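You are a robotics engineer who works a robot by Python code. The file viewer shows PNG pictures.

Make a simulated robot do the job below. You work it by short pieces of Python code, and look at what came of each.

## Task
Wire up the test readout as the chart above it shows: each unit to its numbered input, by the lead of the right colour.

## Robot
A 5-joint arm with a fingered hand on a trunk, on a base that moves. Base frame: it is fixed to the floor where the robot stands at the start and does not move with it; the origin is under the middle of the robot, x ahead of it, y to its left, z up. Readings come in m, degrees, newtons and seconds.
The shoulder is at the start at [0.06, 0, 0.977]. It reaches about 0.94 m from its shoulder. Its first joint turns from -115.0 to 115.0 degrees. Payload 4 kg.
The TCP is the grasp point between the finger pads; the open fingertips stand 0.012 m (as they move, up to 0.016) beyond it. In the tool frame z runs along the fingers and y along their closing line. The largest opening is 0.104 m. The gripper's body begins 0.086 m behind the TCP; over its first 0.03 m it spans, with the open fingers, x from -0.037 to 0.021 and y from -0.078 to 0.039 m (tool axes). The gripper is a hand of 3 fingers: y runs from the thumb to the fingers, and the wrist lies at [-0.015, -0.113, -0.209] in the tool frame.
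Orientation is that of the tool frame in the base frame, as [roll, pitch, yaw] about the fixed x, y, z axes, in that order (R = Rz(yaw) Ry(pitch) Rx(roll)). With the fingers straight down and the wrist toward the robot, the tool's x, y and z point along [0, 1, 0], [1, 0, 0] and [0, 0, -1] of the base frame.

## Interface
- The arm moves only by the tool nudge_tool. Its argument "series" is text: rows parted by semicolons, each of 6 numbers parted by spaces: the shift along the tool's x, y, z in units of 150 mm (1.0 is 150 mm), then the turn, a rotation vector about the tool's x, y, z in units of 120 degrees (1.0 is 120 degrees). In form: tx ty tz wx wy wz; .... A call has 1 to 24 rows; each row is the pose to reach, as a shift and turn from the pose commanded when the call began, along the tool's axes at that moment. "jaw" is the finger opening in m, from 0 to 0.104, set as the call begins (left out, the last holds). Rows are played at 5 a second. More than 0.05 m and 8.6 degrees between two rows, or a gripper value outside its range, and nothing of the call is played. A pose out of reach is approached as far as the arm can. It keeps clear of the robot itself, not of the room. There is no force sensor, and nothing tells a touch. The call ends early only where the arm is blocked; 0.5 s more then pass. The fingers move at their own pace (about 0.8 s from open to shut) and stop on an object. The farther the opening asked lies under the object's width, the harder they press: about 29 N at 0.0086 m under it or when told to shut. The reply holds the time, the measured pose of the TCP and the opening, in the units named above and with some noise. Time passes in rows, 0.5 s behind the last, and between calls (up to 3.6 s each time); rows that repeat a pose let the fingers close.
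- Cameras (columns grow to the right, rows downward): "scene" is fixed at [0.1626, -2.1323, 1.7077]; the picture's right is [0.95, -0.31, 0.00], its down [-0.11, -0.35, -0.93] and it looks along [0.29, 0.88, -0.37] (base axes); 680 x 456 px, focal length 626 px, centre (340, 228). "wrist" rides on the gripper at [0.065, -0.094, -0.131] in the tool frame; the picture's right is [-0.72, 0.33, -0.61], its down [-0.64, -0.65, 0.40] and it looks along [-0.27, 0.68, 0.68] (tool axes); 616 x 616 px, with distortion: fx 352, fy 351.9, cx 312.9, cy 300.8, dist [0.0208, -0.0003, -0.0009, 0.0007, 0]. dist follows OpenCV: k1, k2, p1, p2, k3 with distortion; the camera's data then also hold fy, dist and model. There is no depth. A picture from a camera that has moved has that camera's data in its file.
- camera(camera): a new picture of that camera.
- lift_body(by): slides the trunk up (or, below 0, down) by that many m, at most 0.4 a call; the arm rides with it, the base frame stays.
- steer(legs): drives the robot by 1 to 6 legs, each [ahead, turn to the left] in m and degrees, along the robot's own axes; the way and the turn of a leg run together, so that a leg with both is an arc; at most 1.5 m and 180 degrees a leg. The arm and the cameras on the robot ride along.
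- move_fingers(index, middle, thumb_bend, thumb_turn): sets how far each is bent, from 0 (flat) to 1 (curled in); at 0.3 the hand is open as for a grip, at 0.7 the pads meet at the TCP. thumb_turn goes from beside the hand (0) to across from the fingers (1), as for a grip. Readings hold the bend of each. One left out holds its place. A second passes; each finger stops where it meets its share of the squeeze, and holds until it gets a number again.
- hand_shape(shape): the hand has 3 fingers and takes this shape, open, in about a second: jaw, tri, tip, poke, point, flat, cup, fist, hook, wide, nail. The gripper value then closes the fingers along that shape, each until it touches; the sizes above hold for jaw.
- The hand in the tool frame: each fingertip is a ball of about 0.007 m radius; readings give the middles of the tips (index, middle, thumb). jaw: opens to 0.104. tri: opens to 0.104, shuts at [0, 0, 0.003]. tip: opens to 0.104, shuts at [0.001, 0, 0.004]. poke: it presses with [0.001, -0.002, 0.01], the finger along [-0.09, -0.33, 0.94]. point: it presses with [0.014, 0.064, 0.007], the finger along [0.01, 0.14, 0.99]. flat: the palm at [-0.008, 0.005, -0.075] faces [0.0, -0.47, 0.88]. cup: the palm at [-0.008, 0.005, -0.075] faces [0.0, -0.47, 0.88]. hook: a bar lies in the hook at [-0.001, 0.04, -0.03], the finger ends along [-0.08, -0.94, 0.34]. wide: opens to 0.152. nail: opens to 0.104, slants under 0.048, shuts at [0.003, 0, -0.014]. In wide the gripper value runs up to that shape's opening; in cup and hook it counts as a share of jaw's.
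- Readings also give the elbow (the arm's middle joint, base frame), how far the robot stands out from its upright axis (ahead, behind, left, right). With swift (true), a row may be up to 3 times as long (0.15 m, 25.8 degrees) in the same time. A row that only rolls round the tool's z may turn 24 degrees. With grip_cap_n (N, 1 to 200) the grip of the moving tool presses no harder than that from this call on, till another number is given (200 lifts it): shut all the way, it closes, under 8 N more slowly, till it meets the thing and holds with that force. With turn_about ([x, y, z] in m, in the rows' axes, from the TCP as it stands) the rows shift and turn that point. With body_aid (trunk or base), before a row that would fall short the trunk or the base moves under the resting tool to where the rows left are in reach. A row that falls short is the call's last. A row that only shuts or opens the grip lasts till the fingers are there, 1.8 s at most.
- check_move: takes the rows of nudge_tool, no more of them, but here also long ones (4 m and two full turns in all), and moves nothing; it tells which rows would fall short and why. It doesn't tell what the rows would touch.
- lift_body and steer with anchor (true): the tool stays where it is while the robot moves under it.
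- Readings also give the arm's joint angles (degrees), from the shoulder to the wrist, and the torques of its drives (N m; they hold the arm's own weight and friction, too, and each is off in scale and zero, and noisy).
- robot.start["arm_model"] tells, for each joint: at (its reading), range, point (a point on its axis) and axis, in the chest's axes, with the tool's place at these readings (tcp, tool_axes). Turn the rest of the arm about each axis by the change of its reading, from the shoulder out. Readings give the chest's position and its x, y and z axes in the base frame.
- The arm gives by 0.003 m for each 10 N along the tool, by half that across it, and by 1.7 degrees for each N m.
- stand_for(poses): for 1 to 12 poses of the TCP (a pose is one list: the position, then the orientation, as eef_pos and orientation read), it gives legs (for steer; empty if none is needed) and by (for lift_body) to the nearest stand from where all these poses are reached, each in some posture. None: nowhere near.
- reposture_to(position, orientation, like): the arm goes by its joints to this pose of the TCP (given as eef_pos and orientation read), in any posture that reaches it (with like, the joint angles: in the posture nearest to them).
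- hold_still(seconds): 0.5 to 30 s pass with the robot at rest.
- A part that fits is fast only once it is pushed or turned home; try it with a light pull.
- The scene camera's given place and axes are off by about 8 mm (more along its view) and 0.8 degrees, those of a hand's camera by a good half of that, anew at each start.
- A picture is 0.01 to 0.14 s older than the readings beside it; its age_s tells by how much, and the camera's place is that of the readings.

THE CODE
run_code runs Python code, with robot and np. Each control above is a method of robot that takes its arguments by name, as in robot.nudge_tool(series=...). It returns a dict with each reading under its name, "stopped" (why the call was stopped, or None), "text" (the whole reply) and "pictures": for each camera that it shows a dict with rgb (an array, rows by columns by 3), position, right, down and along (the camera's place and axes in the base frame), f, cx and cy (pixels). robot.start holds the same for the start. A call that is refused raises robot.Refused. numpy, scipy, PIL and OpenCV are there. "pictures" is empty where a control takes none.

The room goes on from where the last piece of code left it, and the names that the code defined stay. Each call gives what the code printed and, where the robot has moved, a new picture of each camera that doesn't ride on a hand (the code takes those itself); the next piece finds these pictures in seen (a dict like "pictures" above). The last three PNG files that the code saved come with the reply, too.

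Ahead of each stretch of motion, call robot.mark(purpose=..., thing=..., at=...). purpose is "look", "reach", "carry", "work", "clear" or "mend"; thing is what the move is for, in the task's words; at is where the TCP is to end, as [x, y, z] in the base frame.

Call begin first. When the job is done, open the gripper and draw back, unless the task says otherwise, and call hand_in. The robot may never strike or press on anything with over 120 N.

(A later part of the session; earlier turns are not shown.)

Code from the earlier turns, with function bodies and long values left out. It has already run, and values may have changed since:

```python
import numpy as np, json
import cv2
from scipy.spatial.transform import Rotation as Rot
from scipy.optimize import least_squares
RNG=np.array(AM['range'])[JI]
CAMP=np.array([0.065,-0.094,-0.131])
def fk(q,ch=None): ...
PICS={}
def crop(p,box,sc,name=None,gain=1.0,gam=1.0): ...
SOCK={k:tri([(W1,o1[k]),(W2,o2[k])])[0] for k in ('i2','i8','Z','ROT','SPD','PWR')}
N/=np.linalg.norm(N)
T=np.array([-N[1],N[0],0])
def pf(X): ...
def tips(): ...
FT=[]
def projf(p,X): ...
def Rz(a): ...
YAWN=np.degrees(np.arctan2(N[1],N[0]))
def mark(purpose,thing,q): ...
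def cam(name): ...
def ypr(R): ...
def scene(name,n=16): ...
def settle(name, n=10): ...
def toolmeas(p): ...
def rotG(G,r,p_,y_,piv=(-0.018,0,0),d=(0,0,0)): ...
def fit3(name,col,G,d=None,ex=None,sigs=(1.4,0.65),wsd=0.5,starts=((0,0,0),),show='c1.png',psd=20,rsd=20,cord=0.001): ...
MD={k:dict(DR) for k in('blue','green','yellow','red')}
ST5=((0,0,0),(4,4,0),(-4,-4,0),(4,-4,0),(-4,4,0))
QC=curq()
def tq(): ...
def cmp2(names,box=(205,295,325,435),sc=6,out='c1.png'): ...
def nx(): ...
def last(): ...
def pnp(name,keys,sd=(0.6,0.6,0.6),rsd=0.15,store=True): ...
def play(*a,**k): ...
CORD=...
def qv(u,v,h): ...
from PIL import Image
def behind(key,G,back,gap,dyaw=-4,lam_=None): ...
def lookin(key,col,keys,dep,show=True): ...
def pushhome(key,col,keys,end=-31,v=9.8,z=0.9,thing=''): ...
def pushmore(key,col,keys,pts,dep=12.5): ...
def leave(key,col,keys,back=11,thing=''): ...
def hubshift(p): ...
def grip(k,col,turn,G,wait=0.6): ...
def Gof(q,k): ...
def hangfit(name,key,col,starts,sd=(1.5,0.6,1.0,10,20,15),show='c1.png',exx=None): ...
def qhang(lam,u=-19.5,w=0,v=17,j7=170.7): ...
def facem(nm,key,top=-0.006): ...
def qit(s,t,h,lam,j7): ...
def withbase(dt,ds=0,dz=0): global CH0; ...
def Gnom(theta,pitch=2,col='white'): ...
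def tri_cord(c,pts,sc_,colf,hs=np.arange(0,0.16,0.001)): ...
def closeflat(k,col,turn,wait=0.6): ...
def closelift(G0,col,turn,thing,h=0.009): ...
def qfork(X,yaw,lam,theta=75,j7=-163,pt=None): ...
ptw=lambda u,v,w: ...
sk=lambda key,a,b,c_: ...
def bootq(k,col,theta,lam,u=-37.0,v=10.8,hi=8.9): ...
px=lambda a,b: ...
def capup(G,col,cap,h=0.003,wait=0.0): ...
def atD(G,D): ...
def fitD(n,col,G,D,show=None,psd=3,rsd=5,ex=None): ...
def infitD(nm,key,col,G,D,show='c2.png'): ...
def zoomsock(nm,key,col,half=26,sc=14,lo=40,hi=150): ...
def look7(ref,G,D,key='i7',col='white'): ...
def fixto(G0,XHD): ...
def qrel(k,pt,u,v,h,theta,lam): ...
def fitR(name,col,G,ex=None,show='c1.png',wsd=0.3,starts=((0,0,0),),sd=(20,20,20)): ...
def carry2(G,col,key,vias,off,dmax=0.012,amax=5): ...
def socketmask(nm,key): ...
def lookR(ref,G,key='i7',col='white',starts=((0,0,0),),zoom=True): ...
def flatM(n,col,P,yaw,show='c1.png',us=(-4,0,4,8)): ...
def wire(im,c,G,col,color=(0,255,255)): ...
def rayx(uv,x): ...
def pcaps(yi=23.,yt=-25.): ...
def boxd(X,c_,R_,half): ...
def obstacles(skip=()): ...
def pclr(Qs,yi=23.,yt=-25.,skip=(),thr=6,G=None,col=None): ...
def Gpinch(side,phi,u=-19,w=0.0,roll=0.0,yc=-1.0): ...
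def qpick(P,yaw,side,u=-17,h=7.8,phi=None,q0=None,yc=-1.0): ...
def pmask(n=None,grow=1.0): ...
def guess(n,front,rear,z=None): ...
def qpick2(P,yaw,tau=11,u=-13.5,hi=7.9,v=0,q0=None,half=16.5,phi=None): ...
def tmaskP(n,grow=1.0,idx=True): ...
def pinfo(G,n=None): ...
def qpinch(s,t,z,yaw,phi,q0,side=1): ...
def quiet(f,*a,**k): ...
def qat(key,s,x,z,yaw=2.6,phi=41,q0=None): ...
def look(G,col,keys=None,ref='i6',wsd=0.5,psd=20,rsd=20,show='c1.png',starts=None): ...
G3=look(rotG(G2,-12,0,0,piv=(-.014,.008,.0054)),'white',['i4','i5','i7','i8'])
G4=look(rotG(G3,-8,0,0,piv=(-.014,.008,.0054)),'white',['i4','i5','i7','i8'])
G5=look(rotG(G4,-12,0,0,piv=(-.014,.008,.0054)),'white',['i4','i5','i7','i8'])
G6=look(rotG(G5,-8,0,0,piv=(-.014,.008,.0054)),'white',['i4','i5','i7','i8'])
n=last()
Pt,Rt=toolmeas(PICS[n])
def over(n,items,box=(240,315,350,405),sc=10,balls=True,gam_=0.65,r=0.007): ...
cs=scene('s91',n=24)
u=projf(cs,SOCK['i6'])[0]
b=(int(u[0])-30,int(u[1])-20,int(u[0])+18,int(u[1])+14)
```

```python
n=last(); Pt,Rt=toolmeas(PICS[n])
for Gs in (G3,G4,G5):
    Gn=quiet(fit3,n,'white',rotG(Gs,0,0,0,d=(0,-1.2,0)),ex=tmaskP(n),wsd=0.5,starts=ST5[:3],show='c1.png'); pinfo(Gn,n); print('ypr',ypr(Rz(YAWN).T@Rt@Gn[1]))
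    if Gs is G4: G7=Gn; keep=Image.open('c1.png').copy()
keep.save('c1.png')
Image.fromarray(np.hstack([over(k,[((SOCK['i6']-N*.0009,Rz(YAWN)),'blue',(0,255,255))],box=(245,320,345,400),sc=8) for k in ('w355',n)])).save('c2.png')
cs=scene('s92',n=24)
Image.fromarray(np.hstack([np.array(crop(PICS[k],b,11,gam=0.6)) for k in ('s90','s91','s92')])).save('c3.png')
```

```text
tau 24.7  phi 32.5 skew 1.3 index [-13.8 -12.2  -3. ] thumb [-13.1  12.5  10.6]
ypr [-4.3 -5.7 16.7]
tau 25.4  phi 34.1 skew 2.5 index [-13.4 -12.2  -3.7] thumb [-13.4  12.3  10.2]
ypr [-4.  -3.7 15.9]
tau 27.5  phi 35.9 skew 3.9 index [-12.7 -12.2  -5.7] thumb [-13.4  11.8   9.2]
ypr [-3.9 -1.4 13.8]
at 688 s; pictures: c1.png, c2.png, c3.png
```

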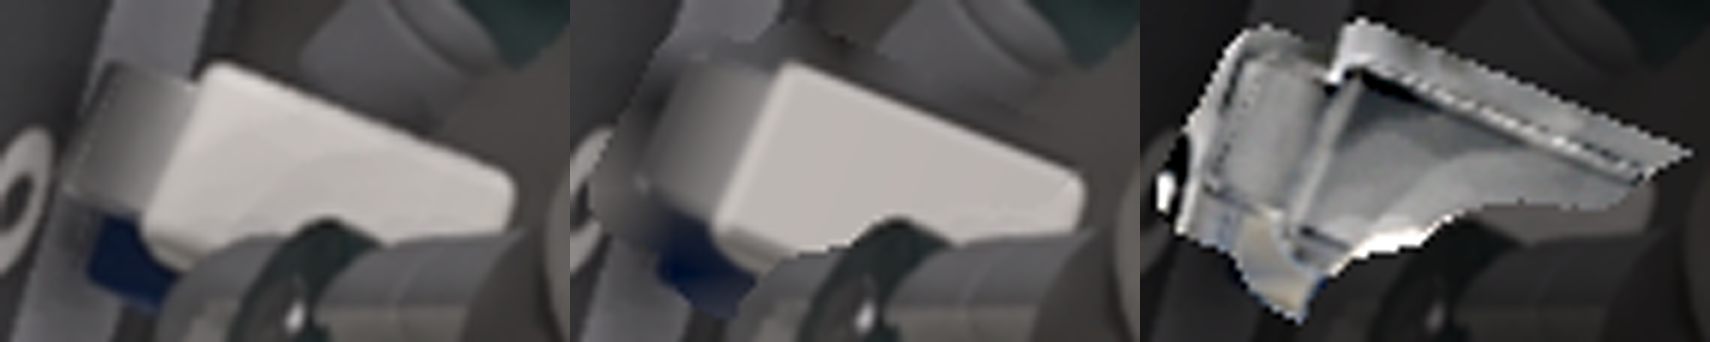

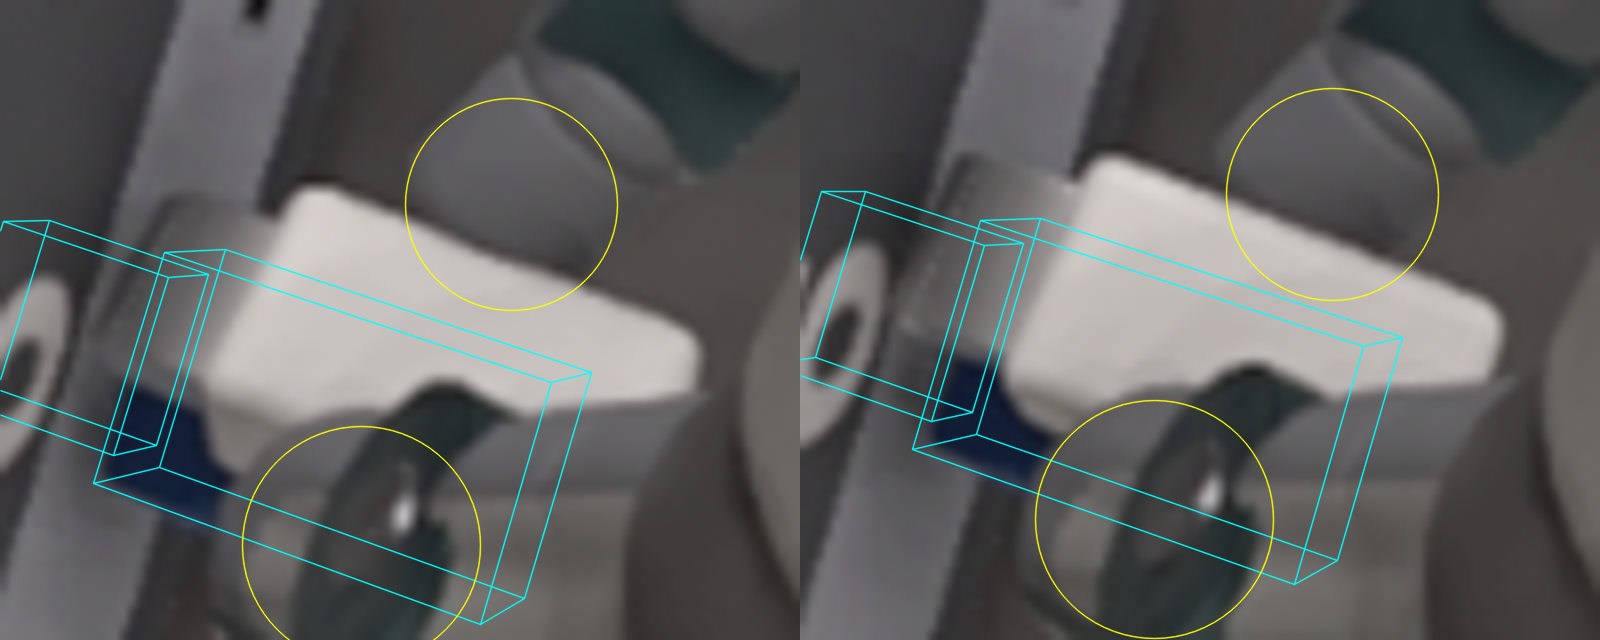

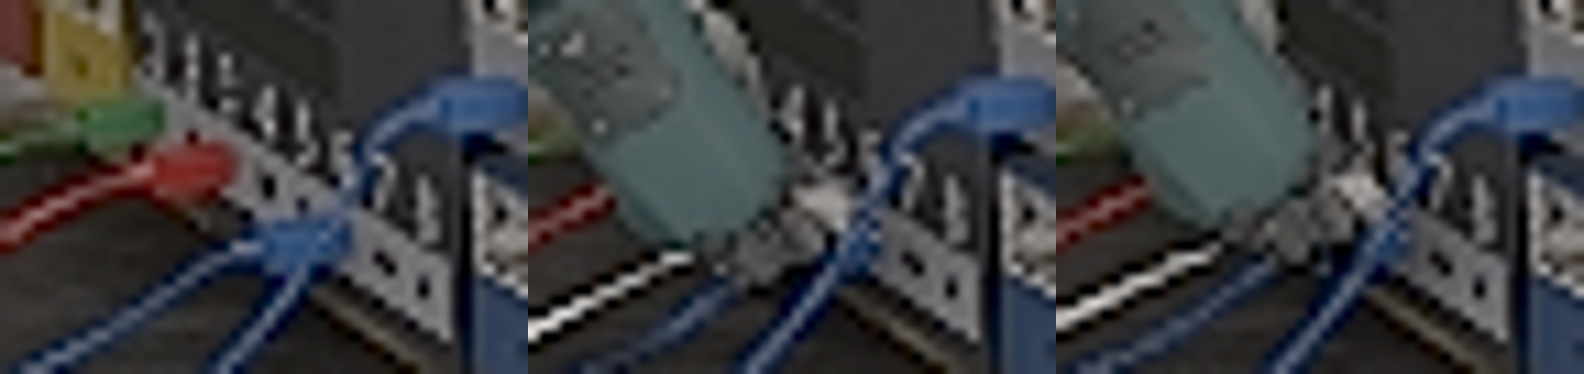

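```python
G7=quiet(fit3,n,'white',rotG(G5,0,0,0,d=(0,-1.2,0)),ex=tmaskP(n),wsd=0.5,starts=ST5[:1],show=None)
mark('work','white lead: level the plug in the fingers on the blue plug',qat('i6',-24,4,12.7))
play([qat('i6',-24.3,7.5,16.8),qat('i6',-24,6.8,14.3),qat('i6',-24,5.5,12.3),qat('i6',-24,4.2,10.5),qat('i6',-24,3.2,9.0)],cap=3.5)
G8=look(rotG(G7,-10,0,0,piv=(-.014,.008,.0054)),'white',['i4','i5','i7','i8'],psd=5)
cmp2(['w359',last()],box=(230,300,370,420),sc=5,out='c2.png')
```

```text
t 689.5 rows 5 stopped None | err mm [ 0.4 -2.5  3.6] deg [-0.01 -0.44 -0.16] | q [  4.   38.7 105.    4.1 110.2] gap 0.0121
settled after 2
pnp [-0.6  -0.02  0.41  0.02 -0.   -0.05] res px [-0.04 -0.04  0.    0.13  0.04 -0.04  0.02 -0.05]
w360 pinch [-24.2  -5.3  13.2] tips [[1.4, 12.6, 3.9], [0.8, -14.9, 2.9]] [0.65, 0.98, 0.66, 1.0] tq [ -0.62 -16.16  -3.86  -0.09  -0.37]
tau 36.2  phi 38.3 skew 4.6 index [-11.5 -11.6  -5.8] thumb [-14.8  10.2  10.7]
ypr [-2.8  0.7  4.9] tip [-1.6 -5.5 11.4]
at 690 s; pictures: scene, c1.png, c2.png
```

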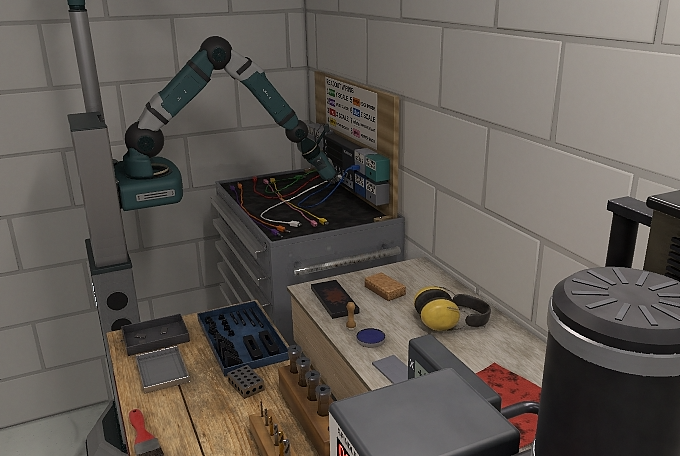

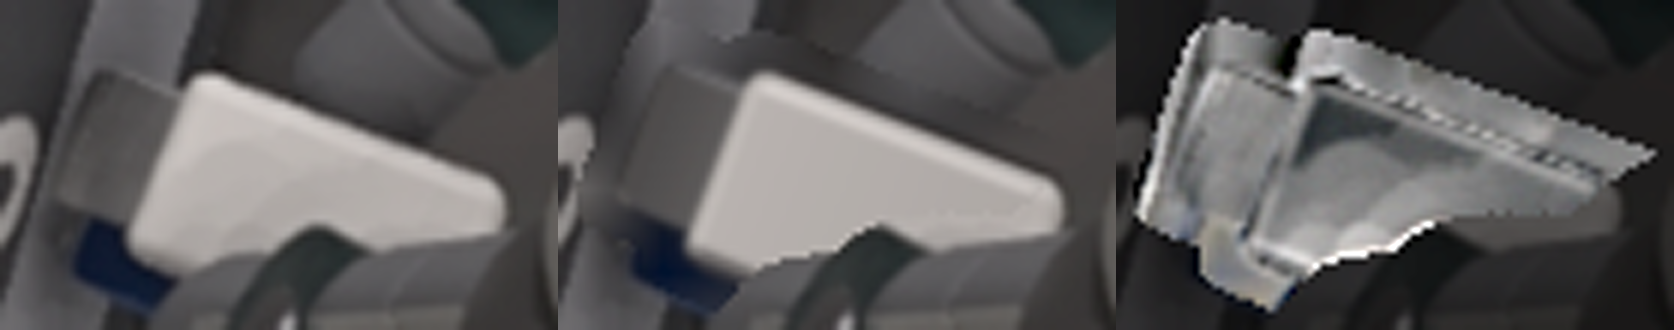

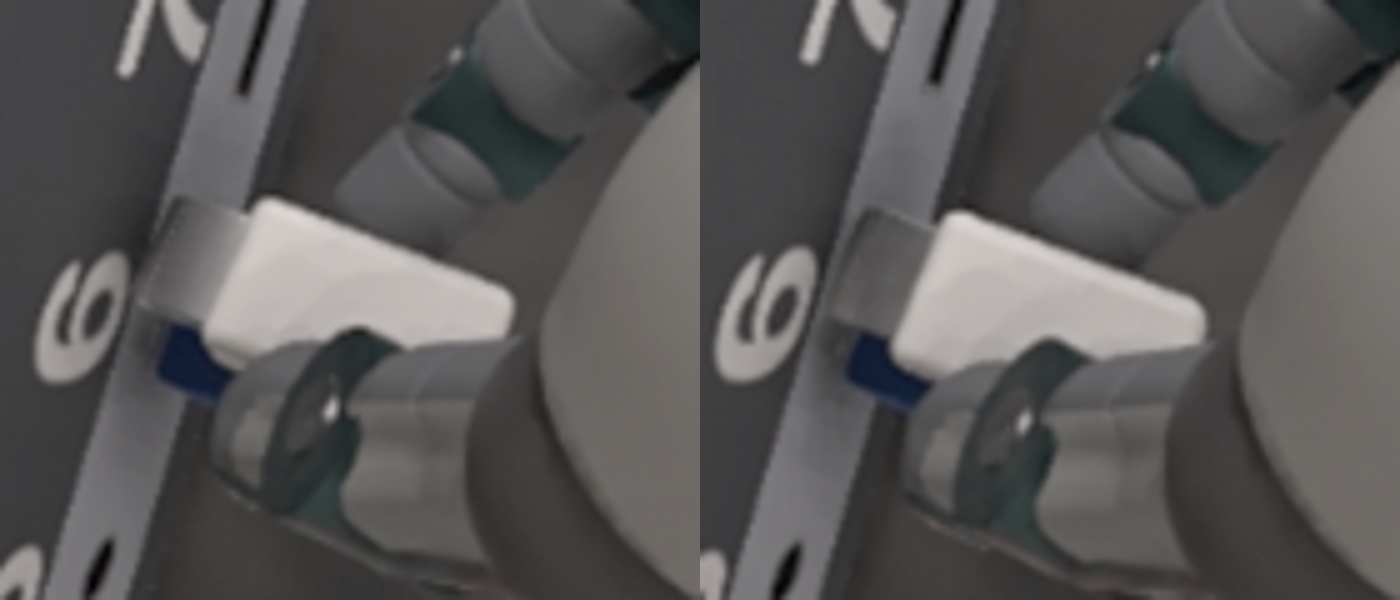

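```python
play([qat('i6',-24,2.5,8.2),qat('i6',-24,1.9,7.5)])
G9=look(rotG(G8,-3,0,0,piv=(-.014,.008,.0054)),'white',['i4','i5','i7','i8'],psd=5)
cmp2(['w358','w360',last()],box=(245,315,345,395),sc=6,out='c2.png')
```

```text
t 690.1 rows 2 stopped None | err mm [ 0.3 -3.1  4.7] deg [-0.02 -0.52 -0.18] | q [  3.9  38.7 105.1   3.9 110.3] gap 0.0121
pnp [-0.47 -0.16  0.49  0.03 -0.   -0.04] res px [-0.07 -0.02  0.05  0.11  0.04 -0.06  0.01 -0.04]
w361 pinch [-24.4  -4.8  12.6] tips [[-0.7, 12.9, 3.7], [0.8, -14.9, 2.9]] [0.65, 0.98, 0.66, 1.0] tq [ -2.25 -14.38  -2.94   0.09  -0.38]
tau 37.7  phi 37.6 skew 4.7 index [-13.3 -11.   -7.4] thumb [-14.9  10.   10.8]
ypr [-3.3  0.1  3.5] tip [-1.7 -5.4 11.2]
at 690 s; pictures: scene, c1.png, c2.png
```

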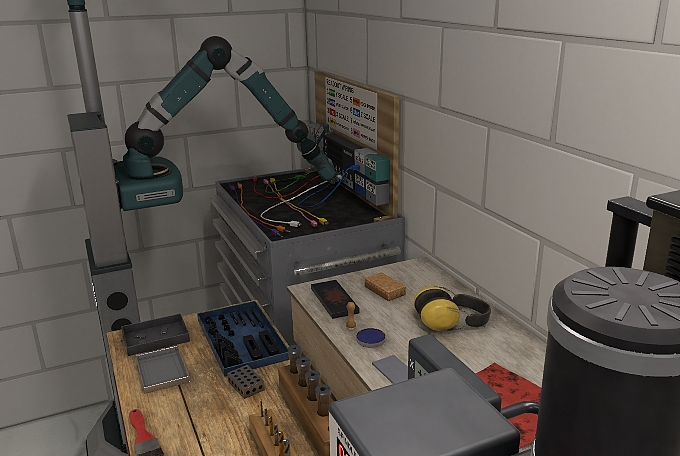

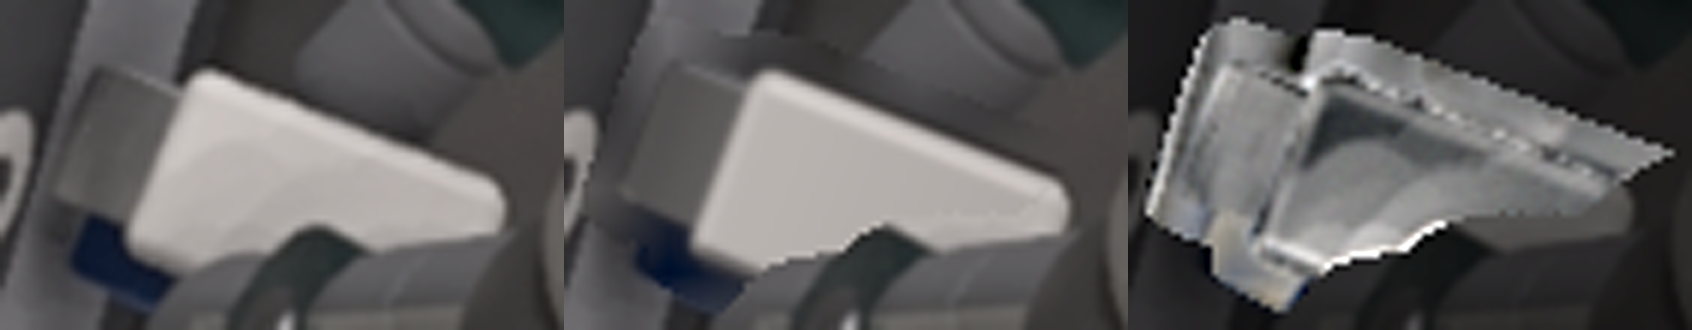

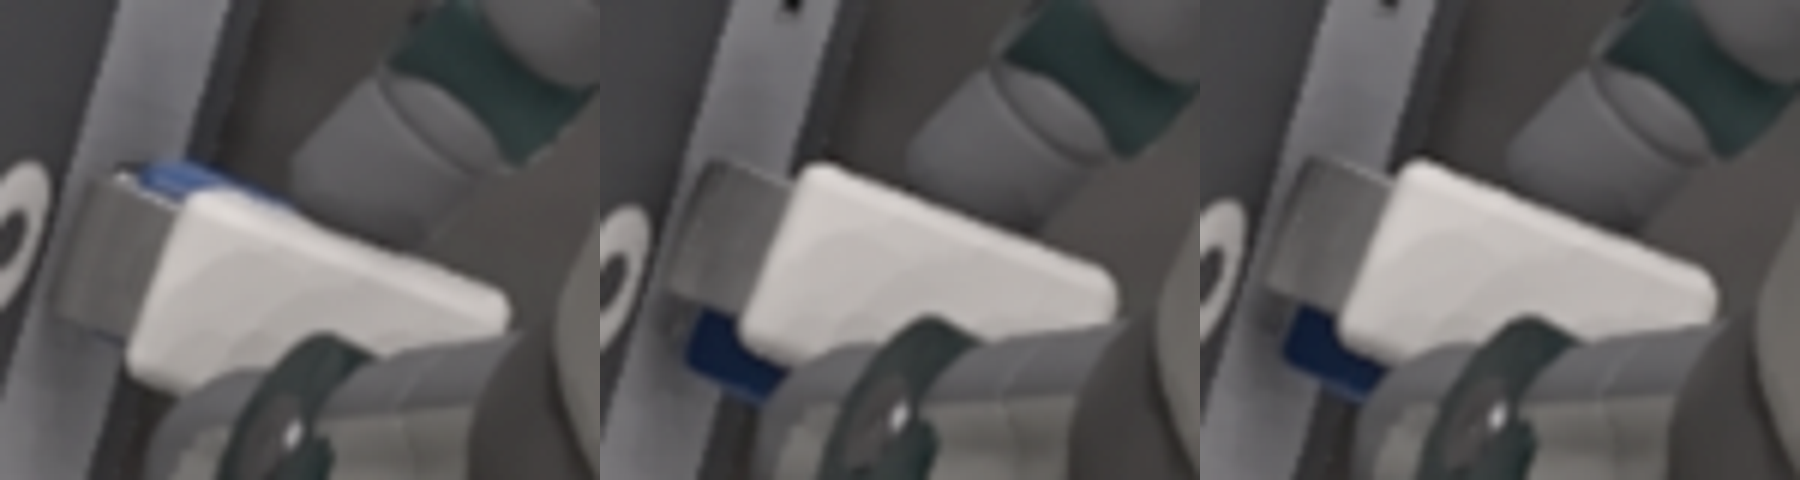

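```python
play([qat('i6',-24,0.9,7.8),qat('i6',-24,0.0,7.8)])
G10=look(rotG(G9,-2,0,0,piv=(-.014,.008,.0054)),'white',['i4','i5','i7','i8'],psd=5)
cmp2(['w358','w361',last()],box=(245,315,345,395),sc=6,out='c2.png')
```

```text
t 690.8 rows 2 stopped None | err mm [-0.4 -3.2  4.5] deg [-0.05 -0.55 -0.14] | q [  3.8  38.8 105.1   3.9 110.5] gap 0.0122
pnp [ 0.07  0.08  0.18  0.01 -0.   -0.04] res px [-0.06 -0.05  0.04  0.09  0.02 -0.03 -0.   -0.01]
w362 pinch [-24.5  -3.1  12.4] tips [[-0.7, 12.9, 3.7], [1.0, -15.9, 3.2]] [0.65, 0.98, 0.66, 1.0] tq [ -2.62 -14.4   -3.63   0.13  -0.43]
tau 37.1  phi 38.8 skew 6.7 index [-13.  -11.2  -7.1] thumb [-15.4  10.8  11.4]
ypr [-3.9  2.4  4.1] tip [-1.7 -3.7  9.9]
at 691 s; pictures: scene, c1.png, c2.png
```

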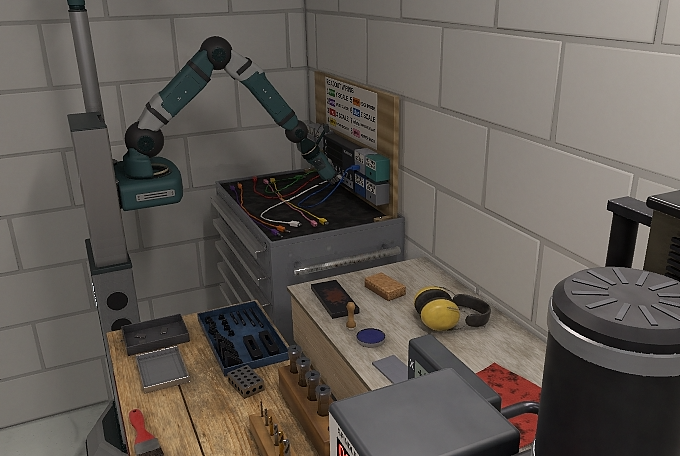

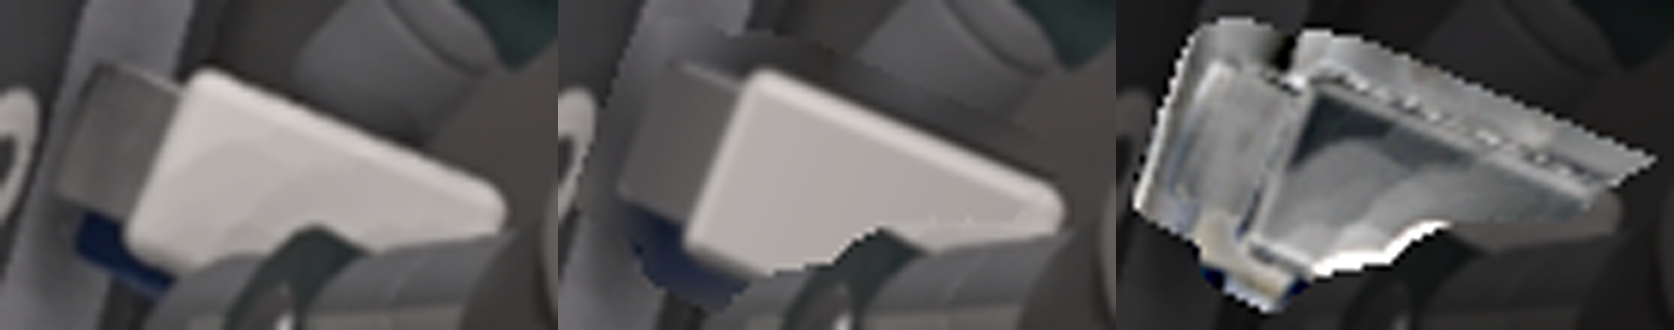

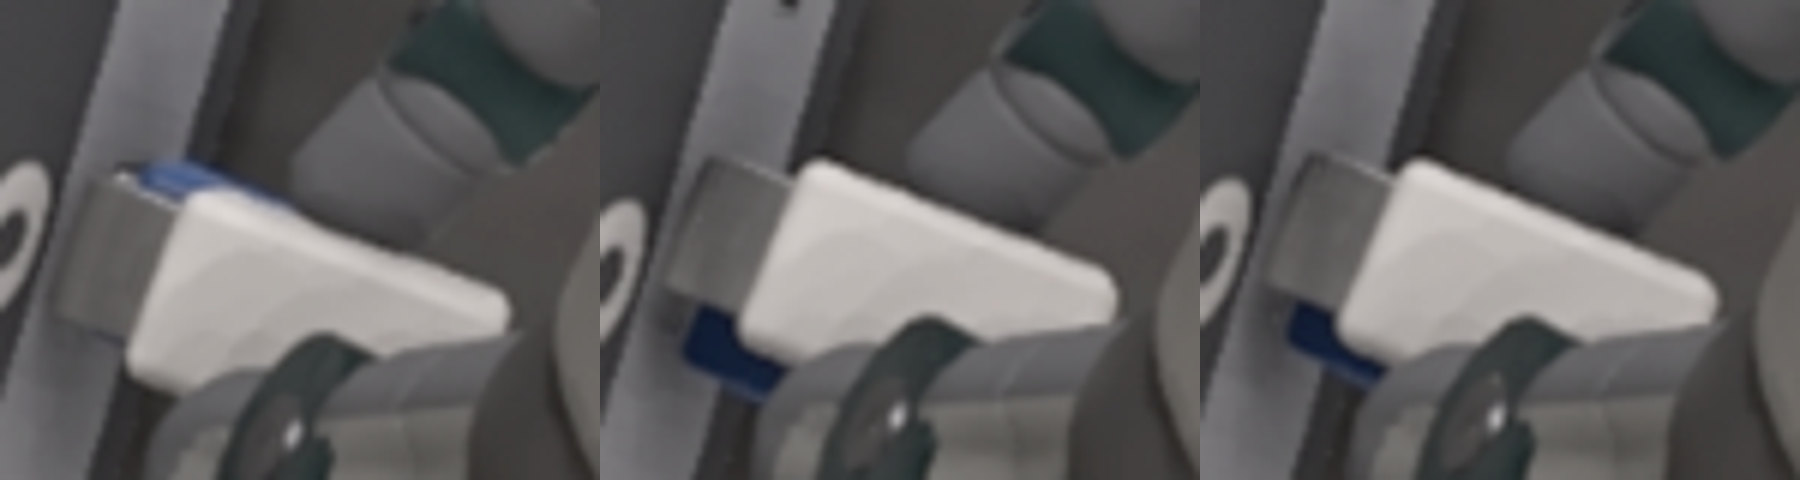

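```python
mark('carry','white lead, left plug to input 7',qat('i6',-25,3.5,18))
play([qat('i6',-24,1.2,10.0),qat('i6',-24,2.4,12.4),qat('i6',-24.3,2.8,15),qat('i6',-25,3.5,18)],cap=6)
G11=look(G10,'white',['i4','i5','i7','i8'],psd=5)
cmp2(['w358','w362',last()],box=(245,315,345,395),sc=6,out='c2.png')
```

```text
t 692.1 rows 4 stopped None | err mm [-0.7  0.1  1.4] deg [ 0.07 -0.29 -0.1 ] | q [  3.9  37.7 105.3   4.9 110.3] gap 0.01
settled after 3
pnp [ 0.22 -0.5  -0.35 -0.02  0.   -0.08] res px [-0.03 -0.12 -0.01  0.11  0.08 -0.09 -0.04  0.06]
w363 pinch [-25.2  -3.1  18.9] tips [[1.5, 8.0, 3.0], [0.0, -8.9, 1.8]] [0.7, 1.0, 0.67, 1.0] tq [  0.85 -19.58  -6.46  -0.81  -0.21]
tau 49.6  phi 35.3 skew 5.1 index [ -9.7 -11.7  -5.7] thumb [-13.2  -1.    7.1]
ypr [-5.1 -1.1 -8.2] tip [-4.7  0.3 18.5]
at 693 s; pictures: scene, c1.png, c2.png
```

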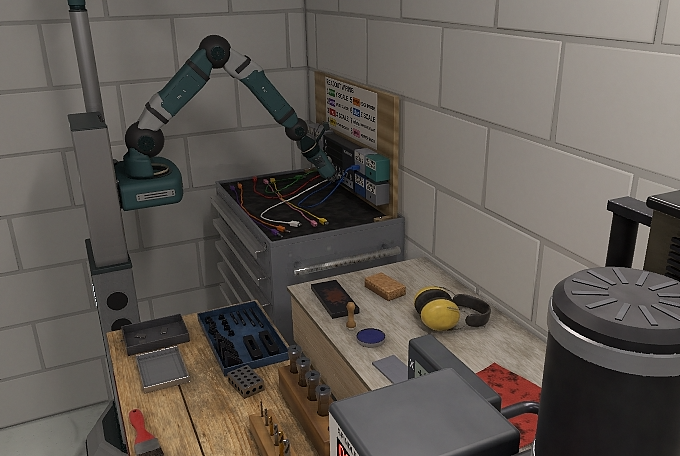

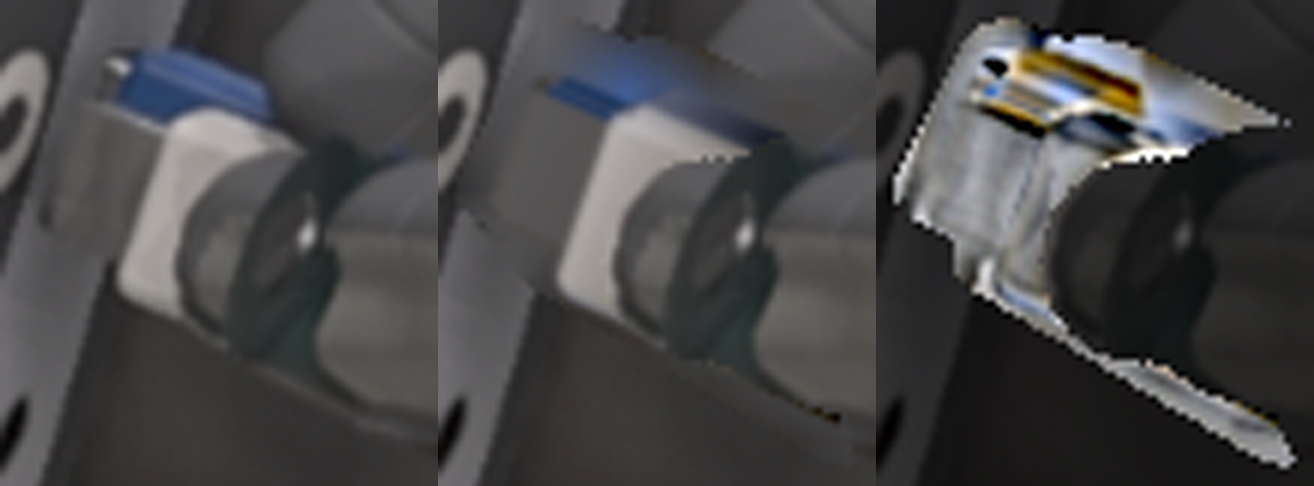

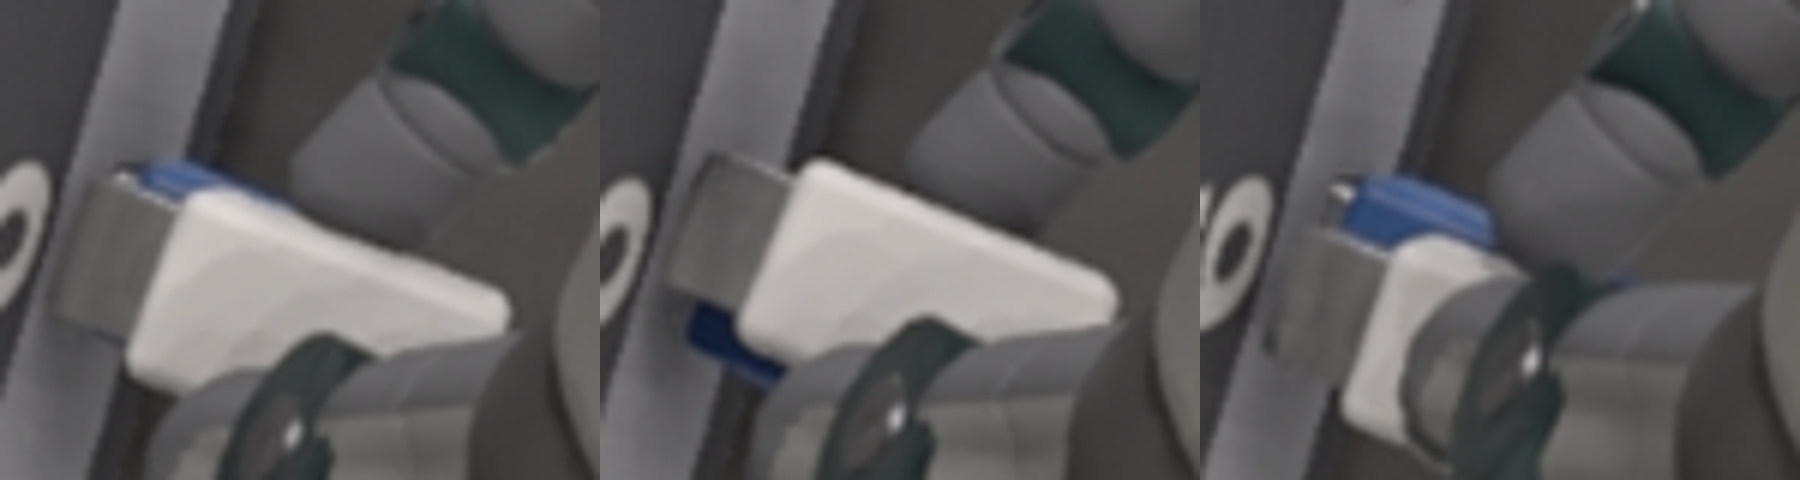

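```python
n=last(); c=cam(n); Pt,Rt=toolmeas(PICS[n])
for X in tips()[[0,2]]: print((pf(Pt+Rt@X)-pf(SOCK['i6']))*1000)
def PWi(key,s,x,z): return SOCK[key]+(s*N-x*T+np.array([0,0,z]))/1000
def Rypr(y,p,r): return Rz(YAWN)@Rot.from_euler('ZYX',[y,p,r],degrees=True).as_matrix()
Image.fromarray(over(n,[((SOCK['i6']-N*.002,Rz(YAWN)),'blue',(0,255,255)),((PWi('i6',-14,-3,12.1),Rypr(-5,0,0)),'white',(255,0,255))],box=(240,320,360,420),sc=10)).save('c1.png')
cs=scene('s93',n=32)
Image.fromarray(np.hstack([np.array(crop(PICS[k],b,11,gam=0.6)) for k in ('s90','s92','s93')])).save('c3.png')
Image.fromarray(PICS[n]['rgb']).resize((1232,1232),Image.LANCZOS).save('c2.png')
```

```text
[-24.0301 -10.5001  14.1208]
[-26.5375   2.1965  25.1575]
at 693 s; pictures: c1.png, c3.png, c2.png
```

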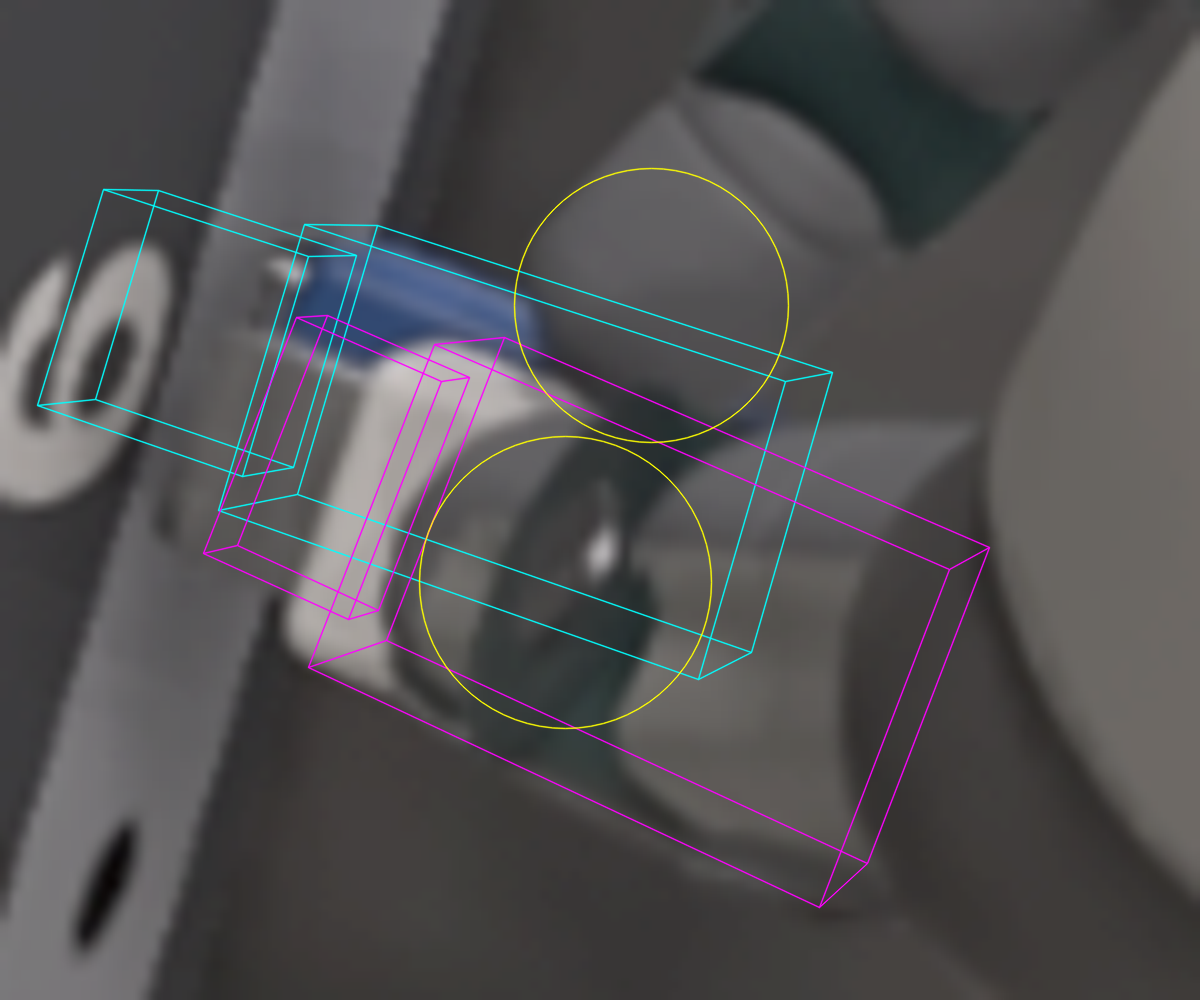

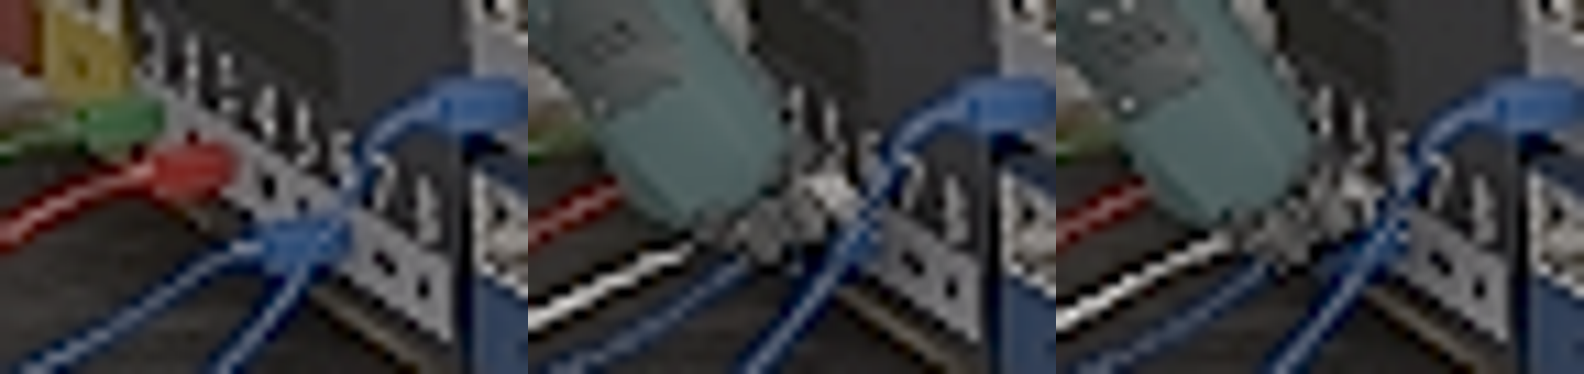

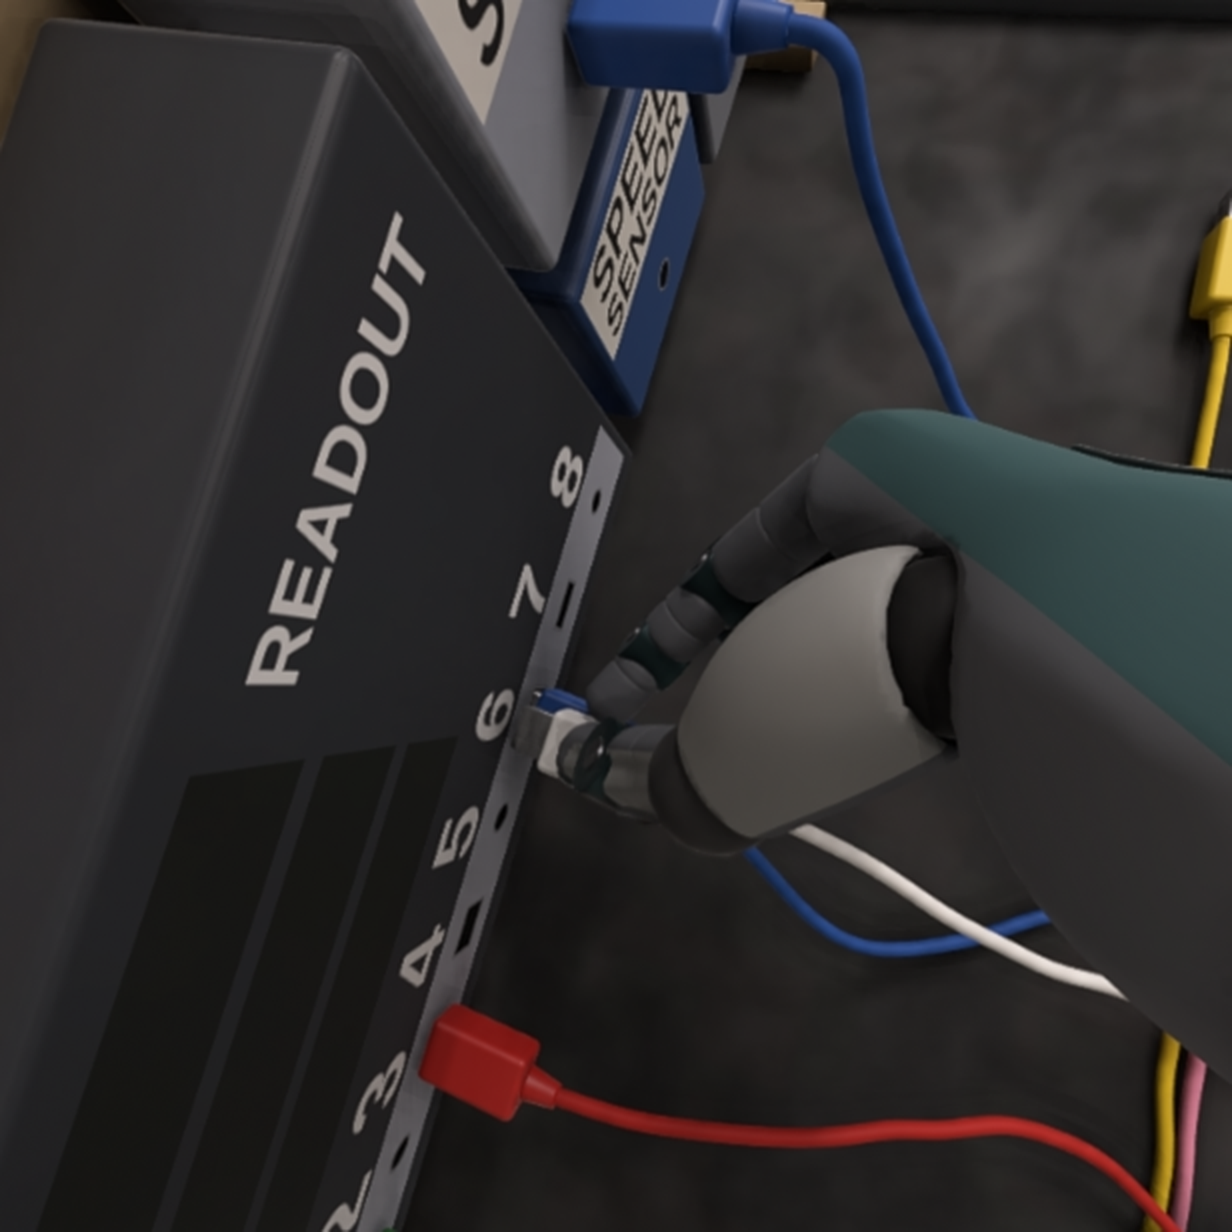

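```python
TH=np.array([0,-8.9,2.2])/1000
def qthumb(s,x,z,phi,yaw=2.6,q0=None,key='i6',pt=None):
    X=PWi(key,s,x,z); Ry_=Rz(YAWN+yaw); pt=TH if pt is None else pt
    def f(q):
        Pq,Rq=fk(q); M=Ry_.T@Rq; return np.r_[(Pq+Rq@pt-X)*1e4,np.degrees(np.arcsin(M[0,1]))*3,np.degrees(np.arctan2(M[0,2],M[0,0]))-phi]
    s_=least_squares(f,np.clip(np.array(QC if q0 is None else q0,float),RNG[:,0]+.6,RNG[:,1]-.6),bounds=(RNG[:,0]+.5,RNG[:,1]-.5)); return s_.x
def rel6(X,key='i6'): a=(pf(X)-pf(SOCK[key]))*1000; return np.array([a[0],-a[1],a[2]])
q_=QC
for phi in (41,55,65,72,78,82,86):
    q_=qthumb(-26.5,8,24,phi,q0=q_); P,R=fk(q_); M=Rz(YAWN).T@R
    print(phi,q_.round(1),'tau %.0f'%np.degrees(np.arctan2(-M[2,1],-M[1,1])),'idx',rel6(P+R@[0,.018,.004]).round(0),'mid',[rel6(P+R@np.array(a)/1000).round(0).tolist() for a in ((-8.5,-4,-48),(-11,-6,-30),(-15,19,-33))],'cam',rel6(P+R@CAMP).round(0))
print([rel6(X).round(0).tolist() for X in CORD['blue i6'][:8]])
print([ (b_[0],b_[1],(t_[1]*1000).round(0).tolist()) for b_,t_ in [((f[0][1],f[0][0]),f[1]) for f in FT[::max(1,len(FT)//25)]]])
```

```text
41 [  4.8  37.9 105.    5.2 109.1] tau 40 idx [-24.  28.   6.] mid [[-65.0, 34.0, 45.0], [-55.0, 23.0, 35.0], [-59.0, 42.0, 19.0]] cam [-64.  38. 188.]
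55 [  4.2  38.4 111.7 -11.4 121.9] tau 47 idx [-24.  26.   4.] mid [[-72.0, 29.0, 35.0], [-59.0, 18.0, 28.0], [-63.0, 34.0, 9.0]] cam [-97.  48. 175.]
65 [  3.4  39.9 114.7 -21.3 133.7] tau 55 idx [-24.  23.   2.] mid [[-75.0, 24.0, 28.0], [-60.0, 14.0, 24.0], [-64.0, 27.0, 2.0]] cam [-118.   57.  160.]
72 [  2.8  41.1 115.9 -26.8 143.6] tau 62 idx [-24.  20.   0.] mid [[-76.0, 19.0, 23.0], [-60.0, 10.0, 21.0], [-64.0, 20.0, -2.0]] cam [-131.   63.  148.]
78 [  2.1  42.  116.6 -30.1 153.3] tau 69 idx [-24.  17.  -1.] mid [[-77.0, 14.0, 20.0], [-60.0, 7.0, 20.0], [-64.0, 13.0, -5.0]] cam [-141.   68.  136.]
82 [  1.6  42.4 116.8 -31.6 160.3] tau 74 idx [-24.  15.  -2.] mid [[-77.0, 10.0, 19.0], [-60.0, 4.0, 19.0], [-63.0, 8.0, -6.0]] cam [-147.   70.  128.]
86 [  1.   42.6 116.8 -32.4 167.6] tau 80 idx [-25.  12.  -3.] mid [[-77.0, 6.0, 18.0], [-60.0, 1.0, 20.0], [-63.0, 2.0, -6.0]] cam [-152.   72.  121.]
[[-37.0, 0.0, 0.0], [-44.0, 0.0, -3.0], [-68.0, -3.0, -14.0], [-94.0, -10.0, -24.0], [-119.0, -16.0, -36.0], [-143.0, -9.0, -46.0], [-172.0, 10.0, -58.0], [-188.0, 35.0, -64.0]]
[(0.76, 0.73, [-10.0, 1.0, -11.0]), (1.0, 0.77, [-10.0, -8.0, -58.0]), (1.0, 0.73, [-10.0, -8.0, -58.0]), (1.0, 0.78, [-10.0, -8.0, -58.0]), (1.0, 0.76, [-10.0, -8.0, -58.0]), (1.0, 0.75, [-10.0, -8.0, -58.0]), (1.0, 0.75, [-10.0, -8.0, -58.0]), (1.0, 0.75, [-10.0, -8.0, -58.0]), (1.0, 0.76, [-10.0, -7.0, -57.0]), (1.0, 0.75, [-10.0, -7.0, -57.0]), (1.0, 0.74, [-10.0, -7.0, -57.0]), (1.0, 0.75, [-10.0, -7.0, -57.0]), (1.0, 0.75, [-10.0, -7.0, -57.0]), (1.0, 0.75, [-10.0, -7.0, -57.0]), (1.0, 0.75, [-10.0, -7.0, -58.0]), (1.0, 0.73, [-10.0, -7.0, -56.0]), (1.0, 0.75, [-10.0, -7.0, -56.0]), (1.0, 0.75, [-10.0, -7.0, -56.0]), (1.0, 0.76, [-11.0, -7.0, -58.0]), (1.0, 0.74, [-11.0, -7.0, -58.0]), (1.0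, 0.75, [-11.0, -7.0, -58.0]), (1.0, 0.75, [-10.0, -7.0, -58.0]), (1.0, 0.76, [-10.0, -7.0, -58.0]), (1.0, 0.75, [-10.0, -7.0, -57.0]), (1.0, 0.75, [-10.0, -7.0, -57.0]), (1.0, 0.75, [-10.0, -7.0, -57.0]), (1.0, 0.74, [-10.0, -7.0, -57.0])]
at 693 s; pictures: none, as the robot has not moved
```

```python
mark('mend','white lead: slide the plug on the blue plug for a new grip',qat('i6',-23,10,17))
play([qat('i6',-25,3.5,16.8),qat('i6',-24.3,6,16.8),qat('i6',-23.6,8.5,16.8),qat('i6',-23,10.8,16.8)])
n=nx(); settle(n); Pt,Rt=pnp(n,['i4','i5','i7','i8']); print(n,[rel6(Pt+Rt@X).round(1) for X in tips()[[0,2]]],tq())
Image.fromarray(over(n,[((SOCK['i6']-N*.002,Rz(YAWN)),'blue',(0,255,255)),((PWi('i6',-10,3,12.1),Rypr(-3,0,0)),'white',(255,0,255))],box=(240,320,360,420),sc=10)).save('c1.png')
cmp2(['w363',n],box=(245,315,345,405),sc=7,out='c2.png')
```

```text
t 693.9 rows 4 stopped None | err mm [-0.9 -0.3  1.7] deg [ 0.01 -0.1  -0.07] | q [  4.6  38.1 104.6   5.3 109.4] gap 0.0072
settled after 3
pnp [ 0.29 -0.39  0.2  -0.01 -0.01 -0.05] res px [-0.06 -0.07  0.04  0.1   0.04 -0.02 -0.02 -0.04]
w364 [array([-23. ,  16.9,  14.8]), array([-25.2,   4.2,  26.1])] [  1.73 -18.87  -5.33  -0.66  -0.2 ]
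at 694 s; pictures: scene, c1.png, c2.png
```

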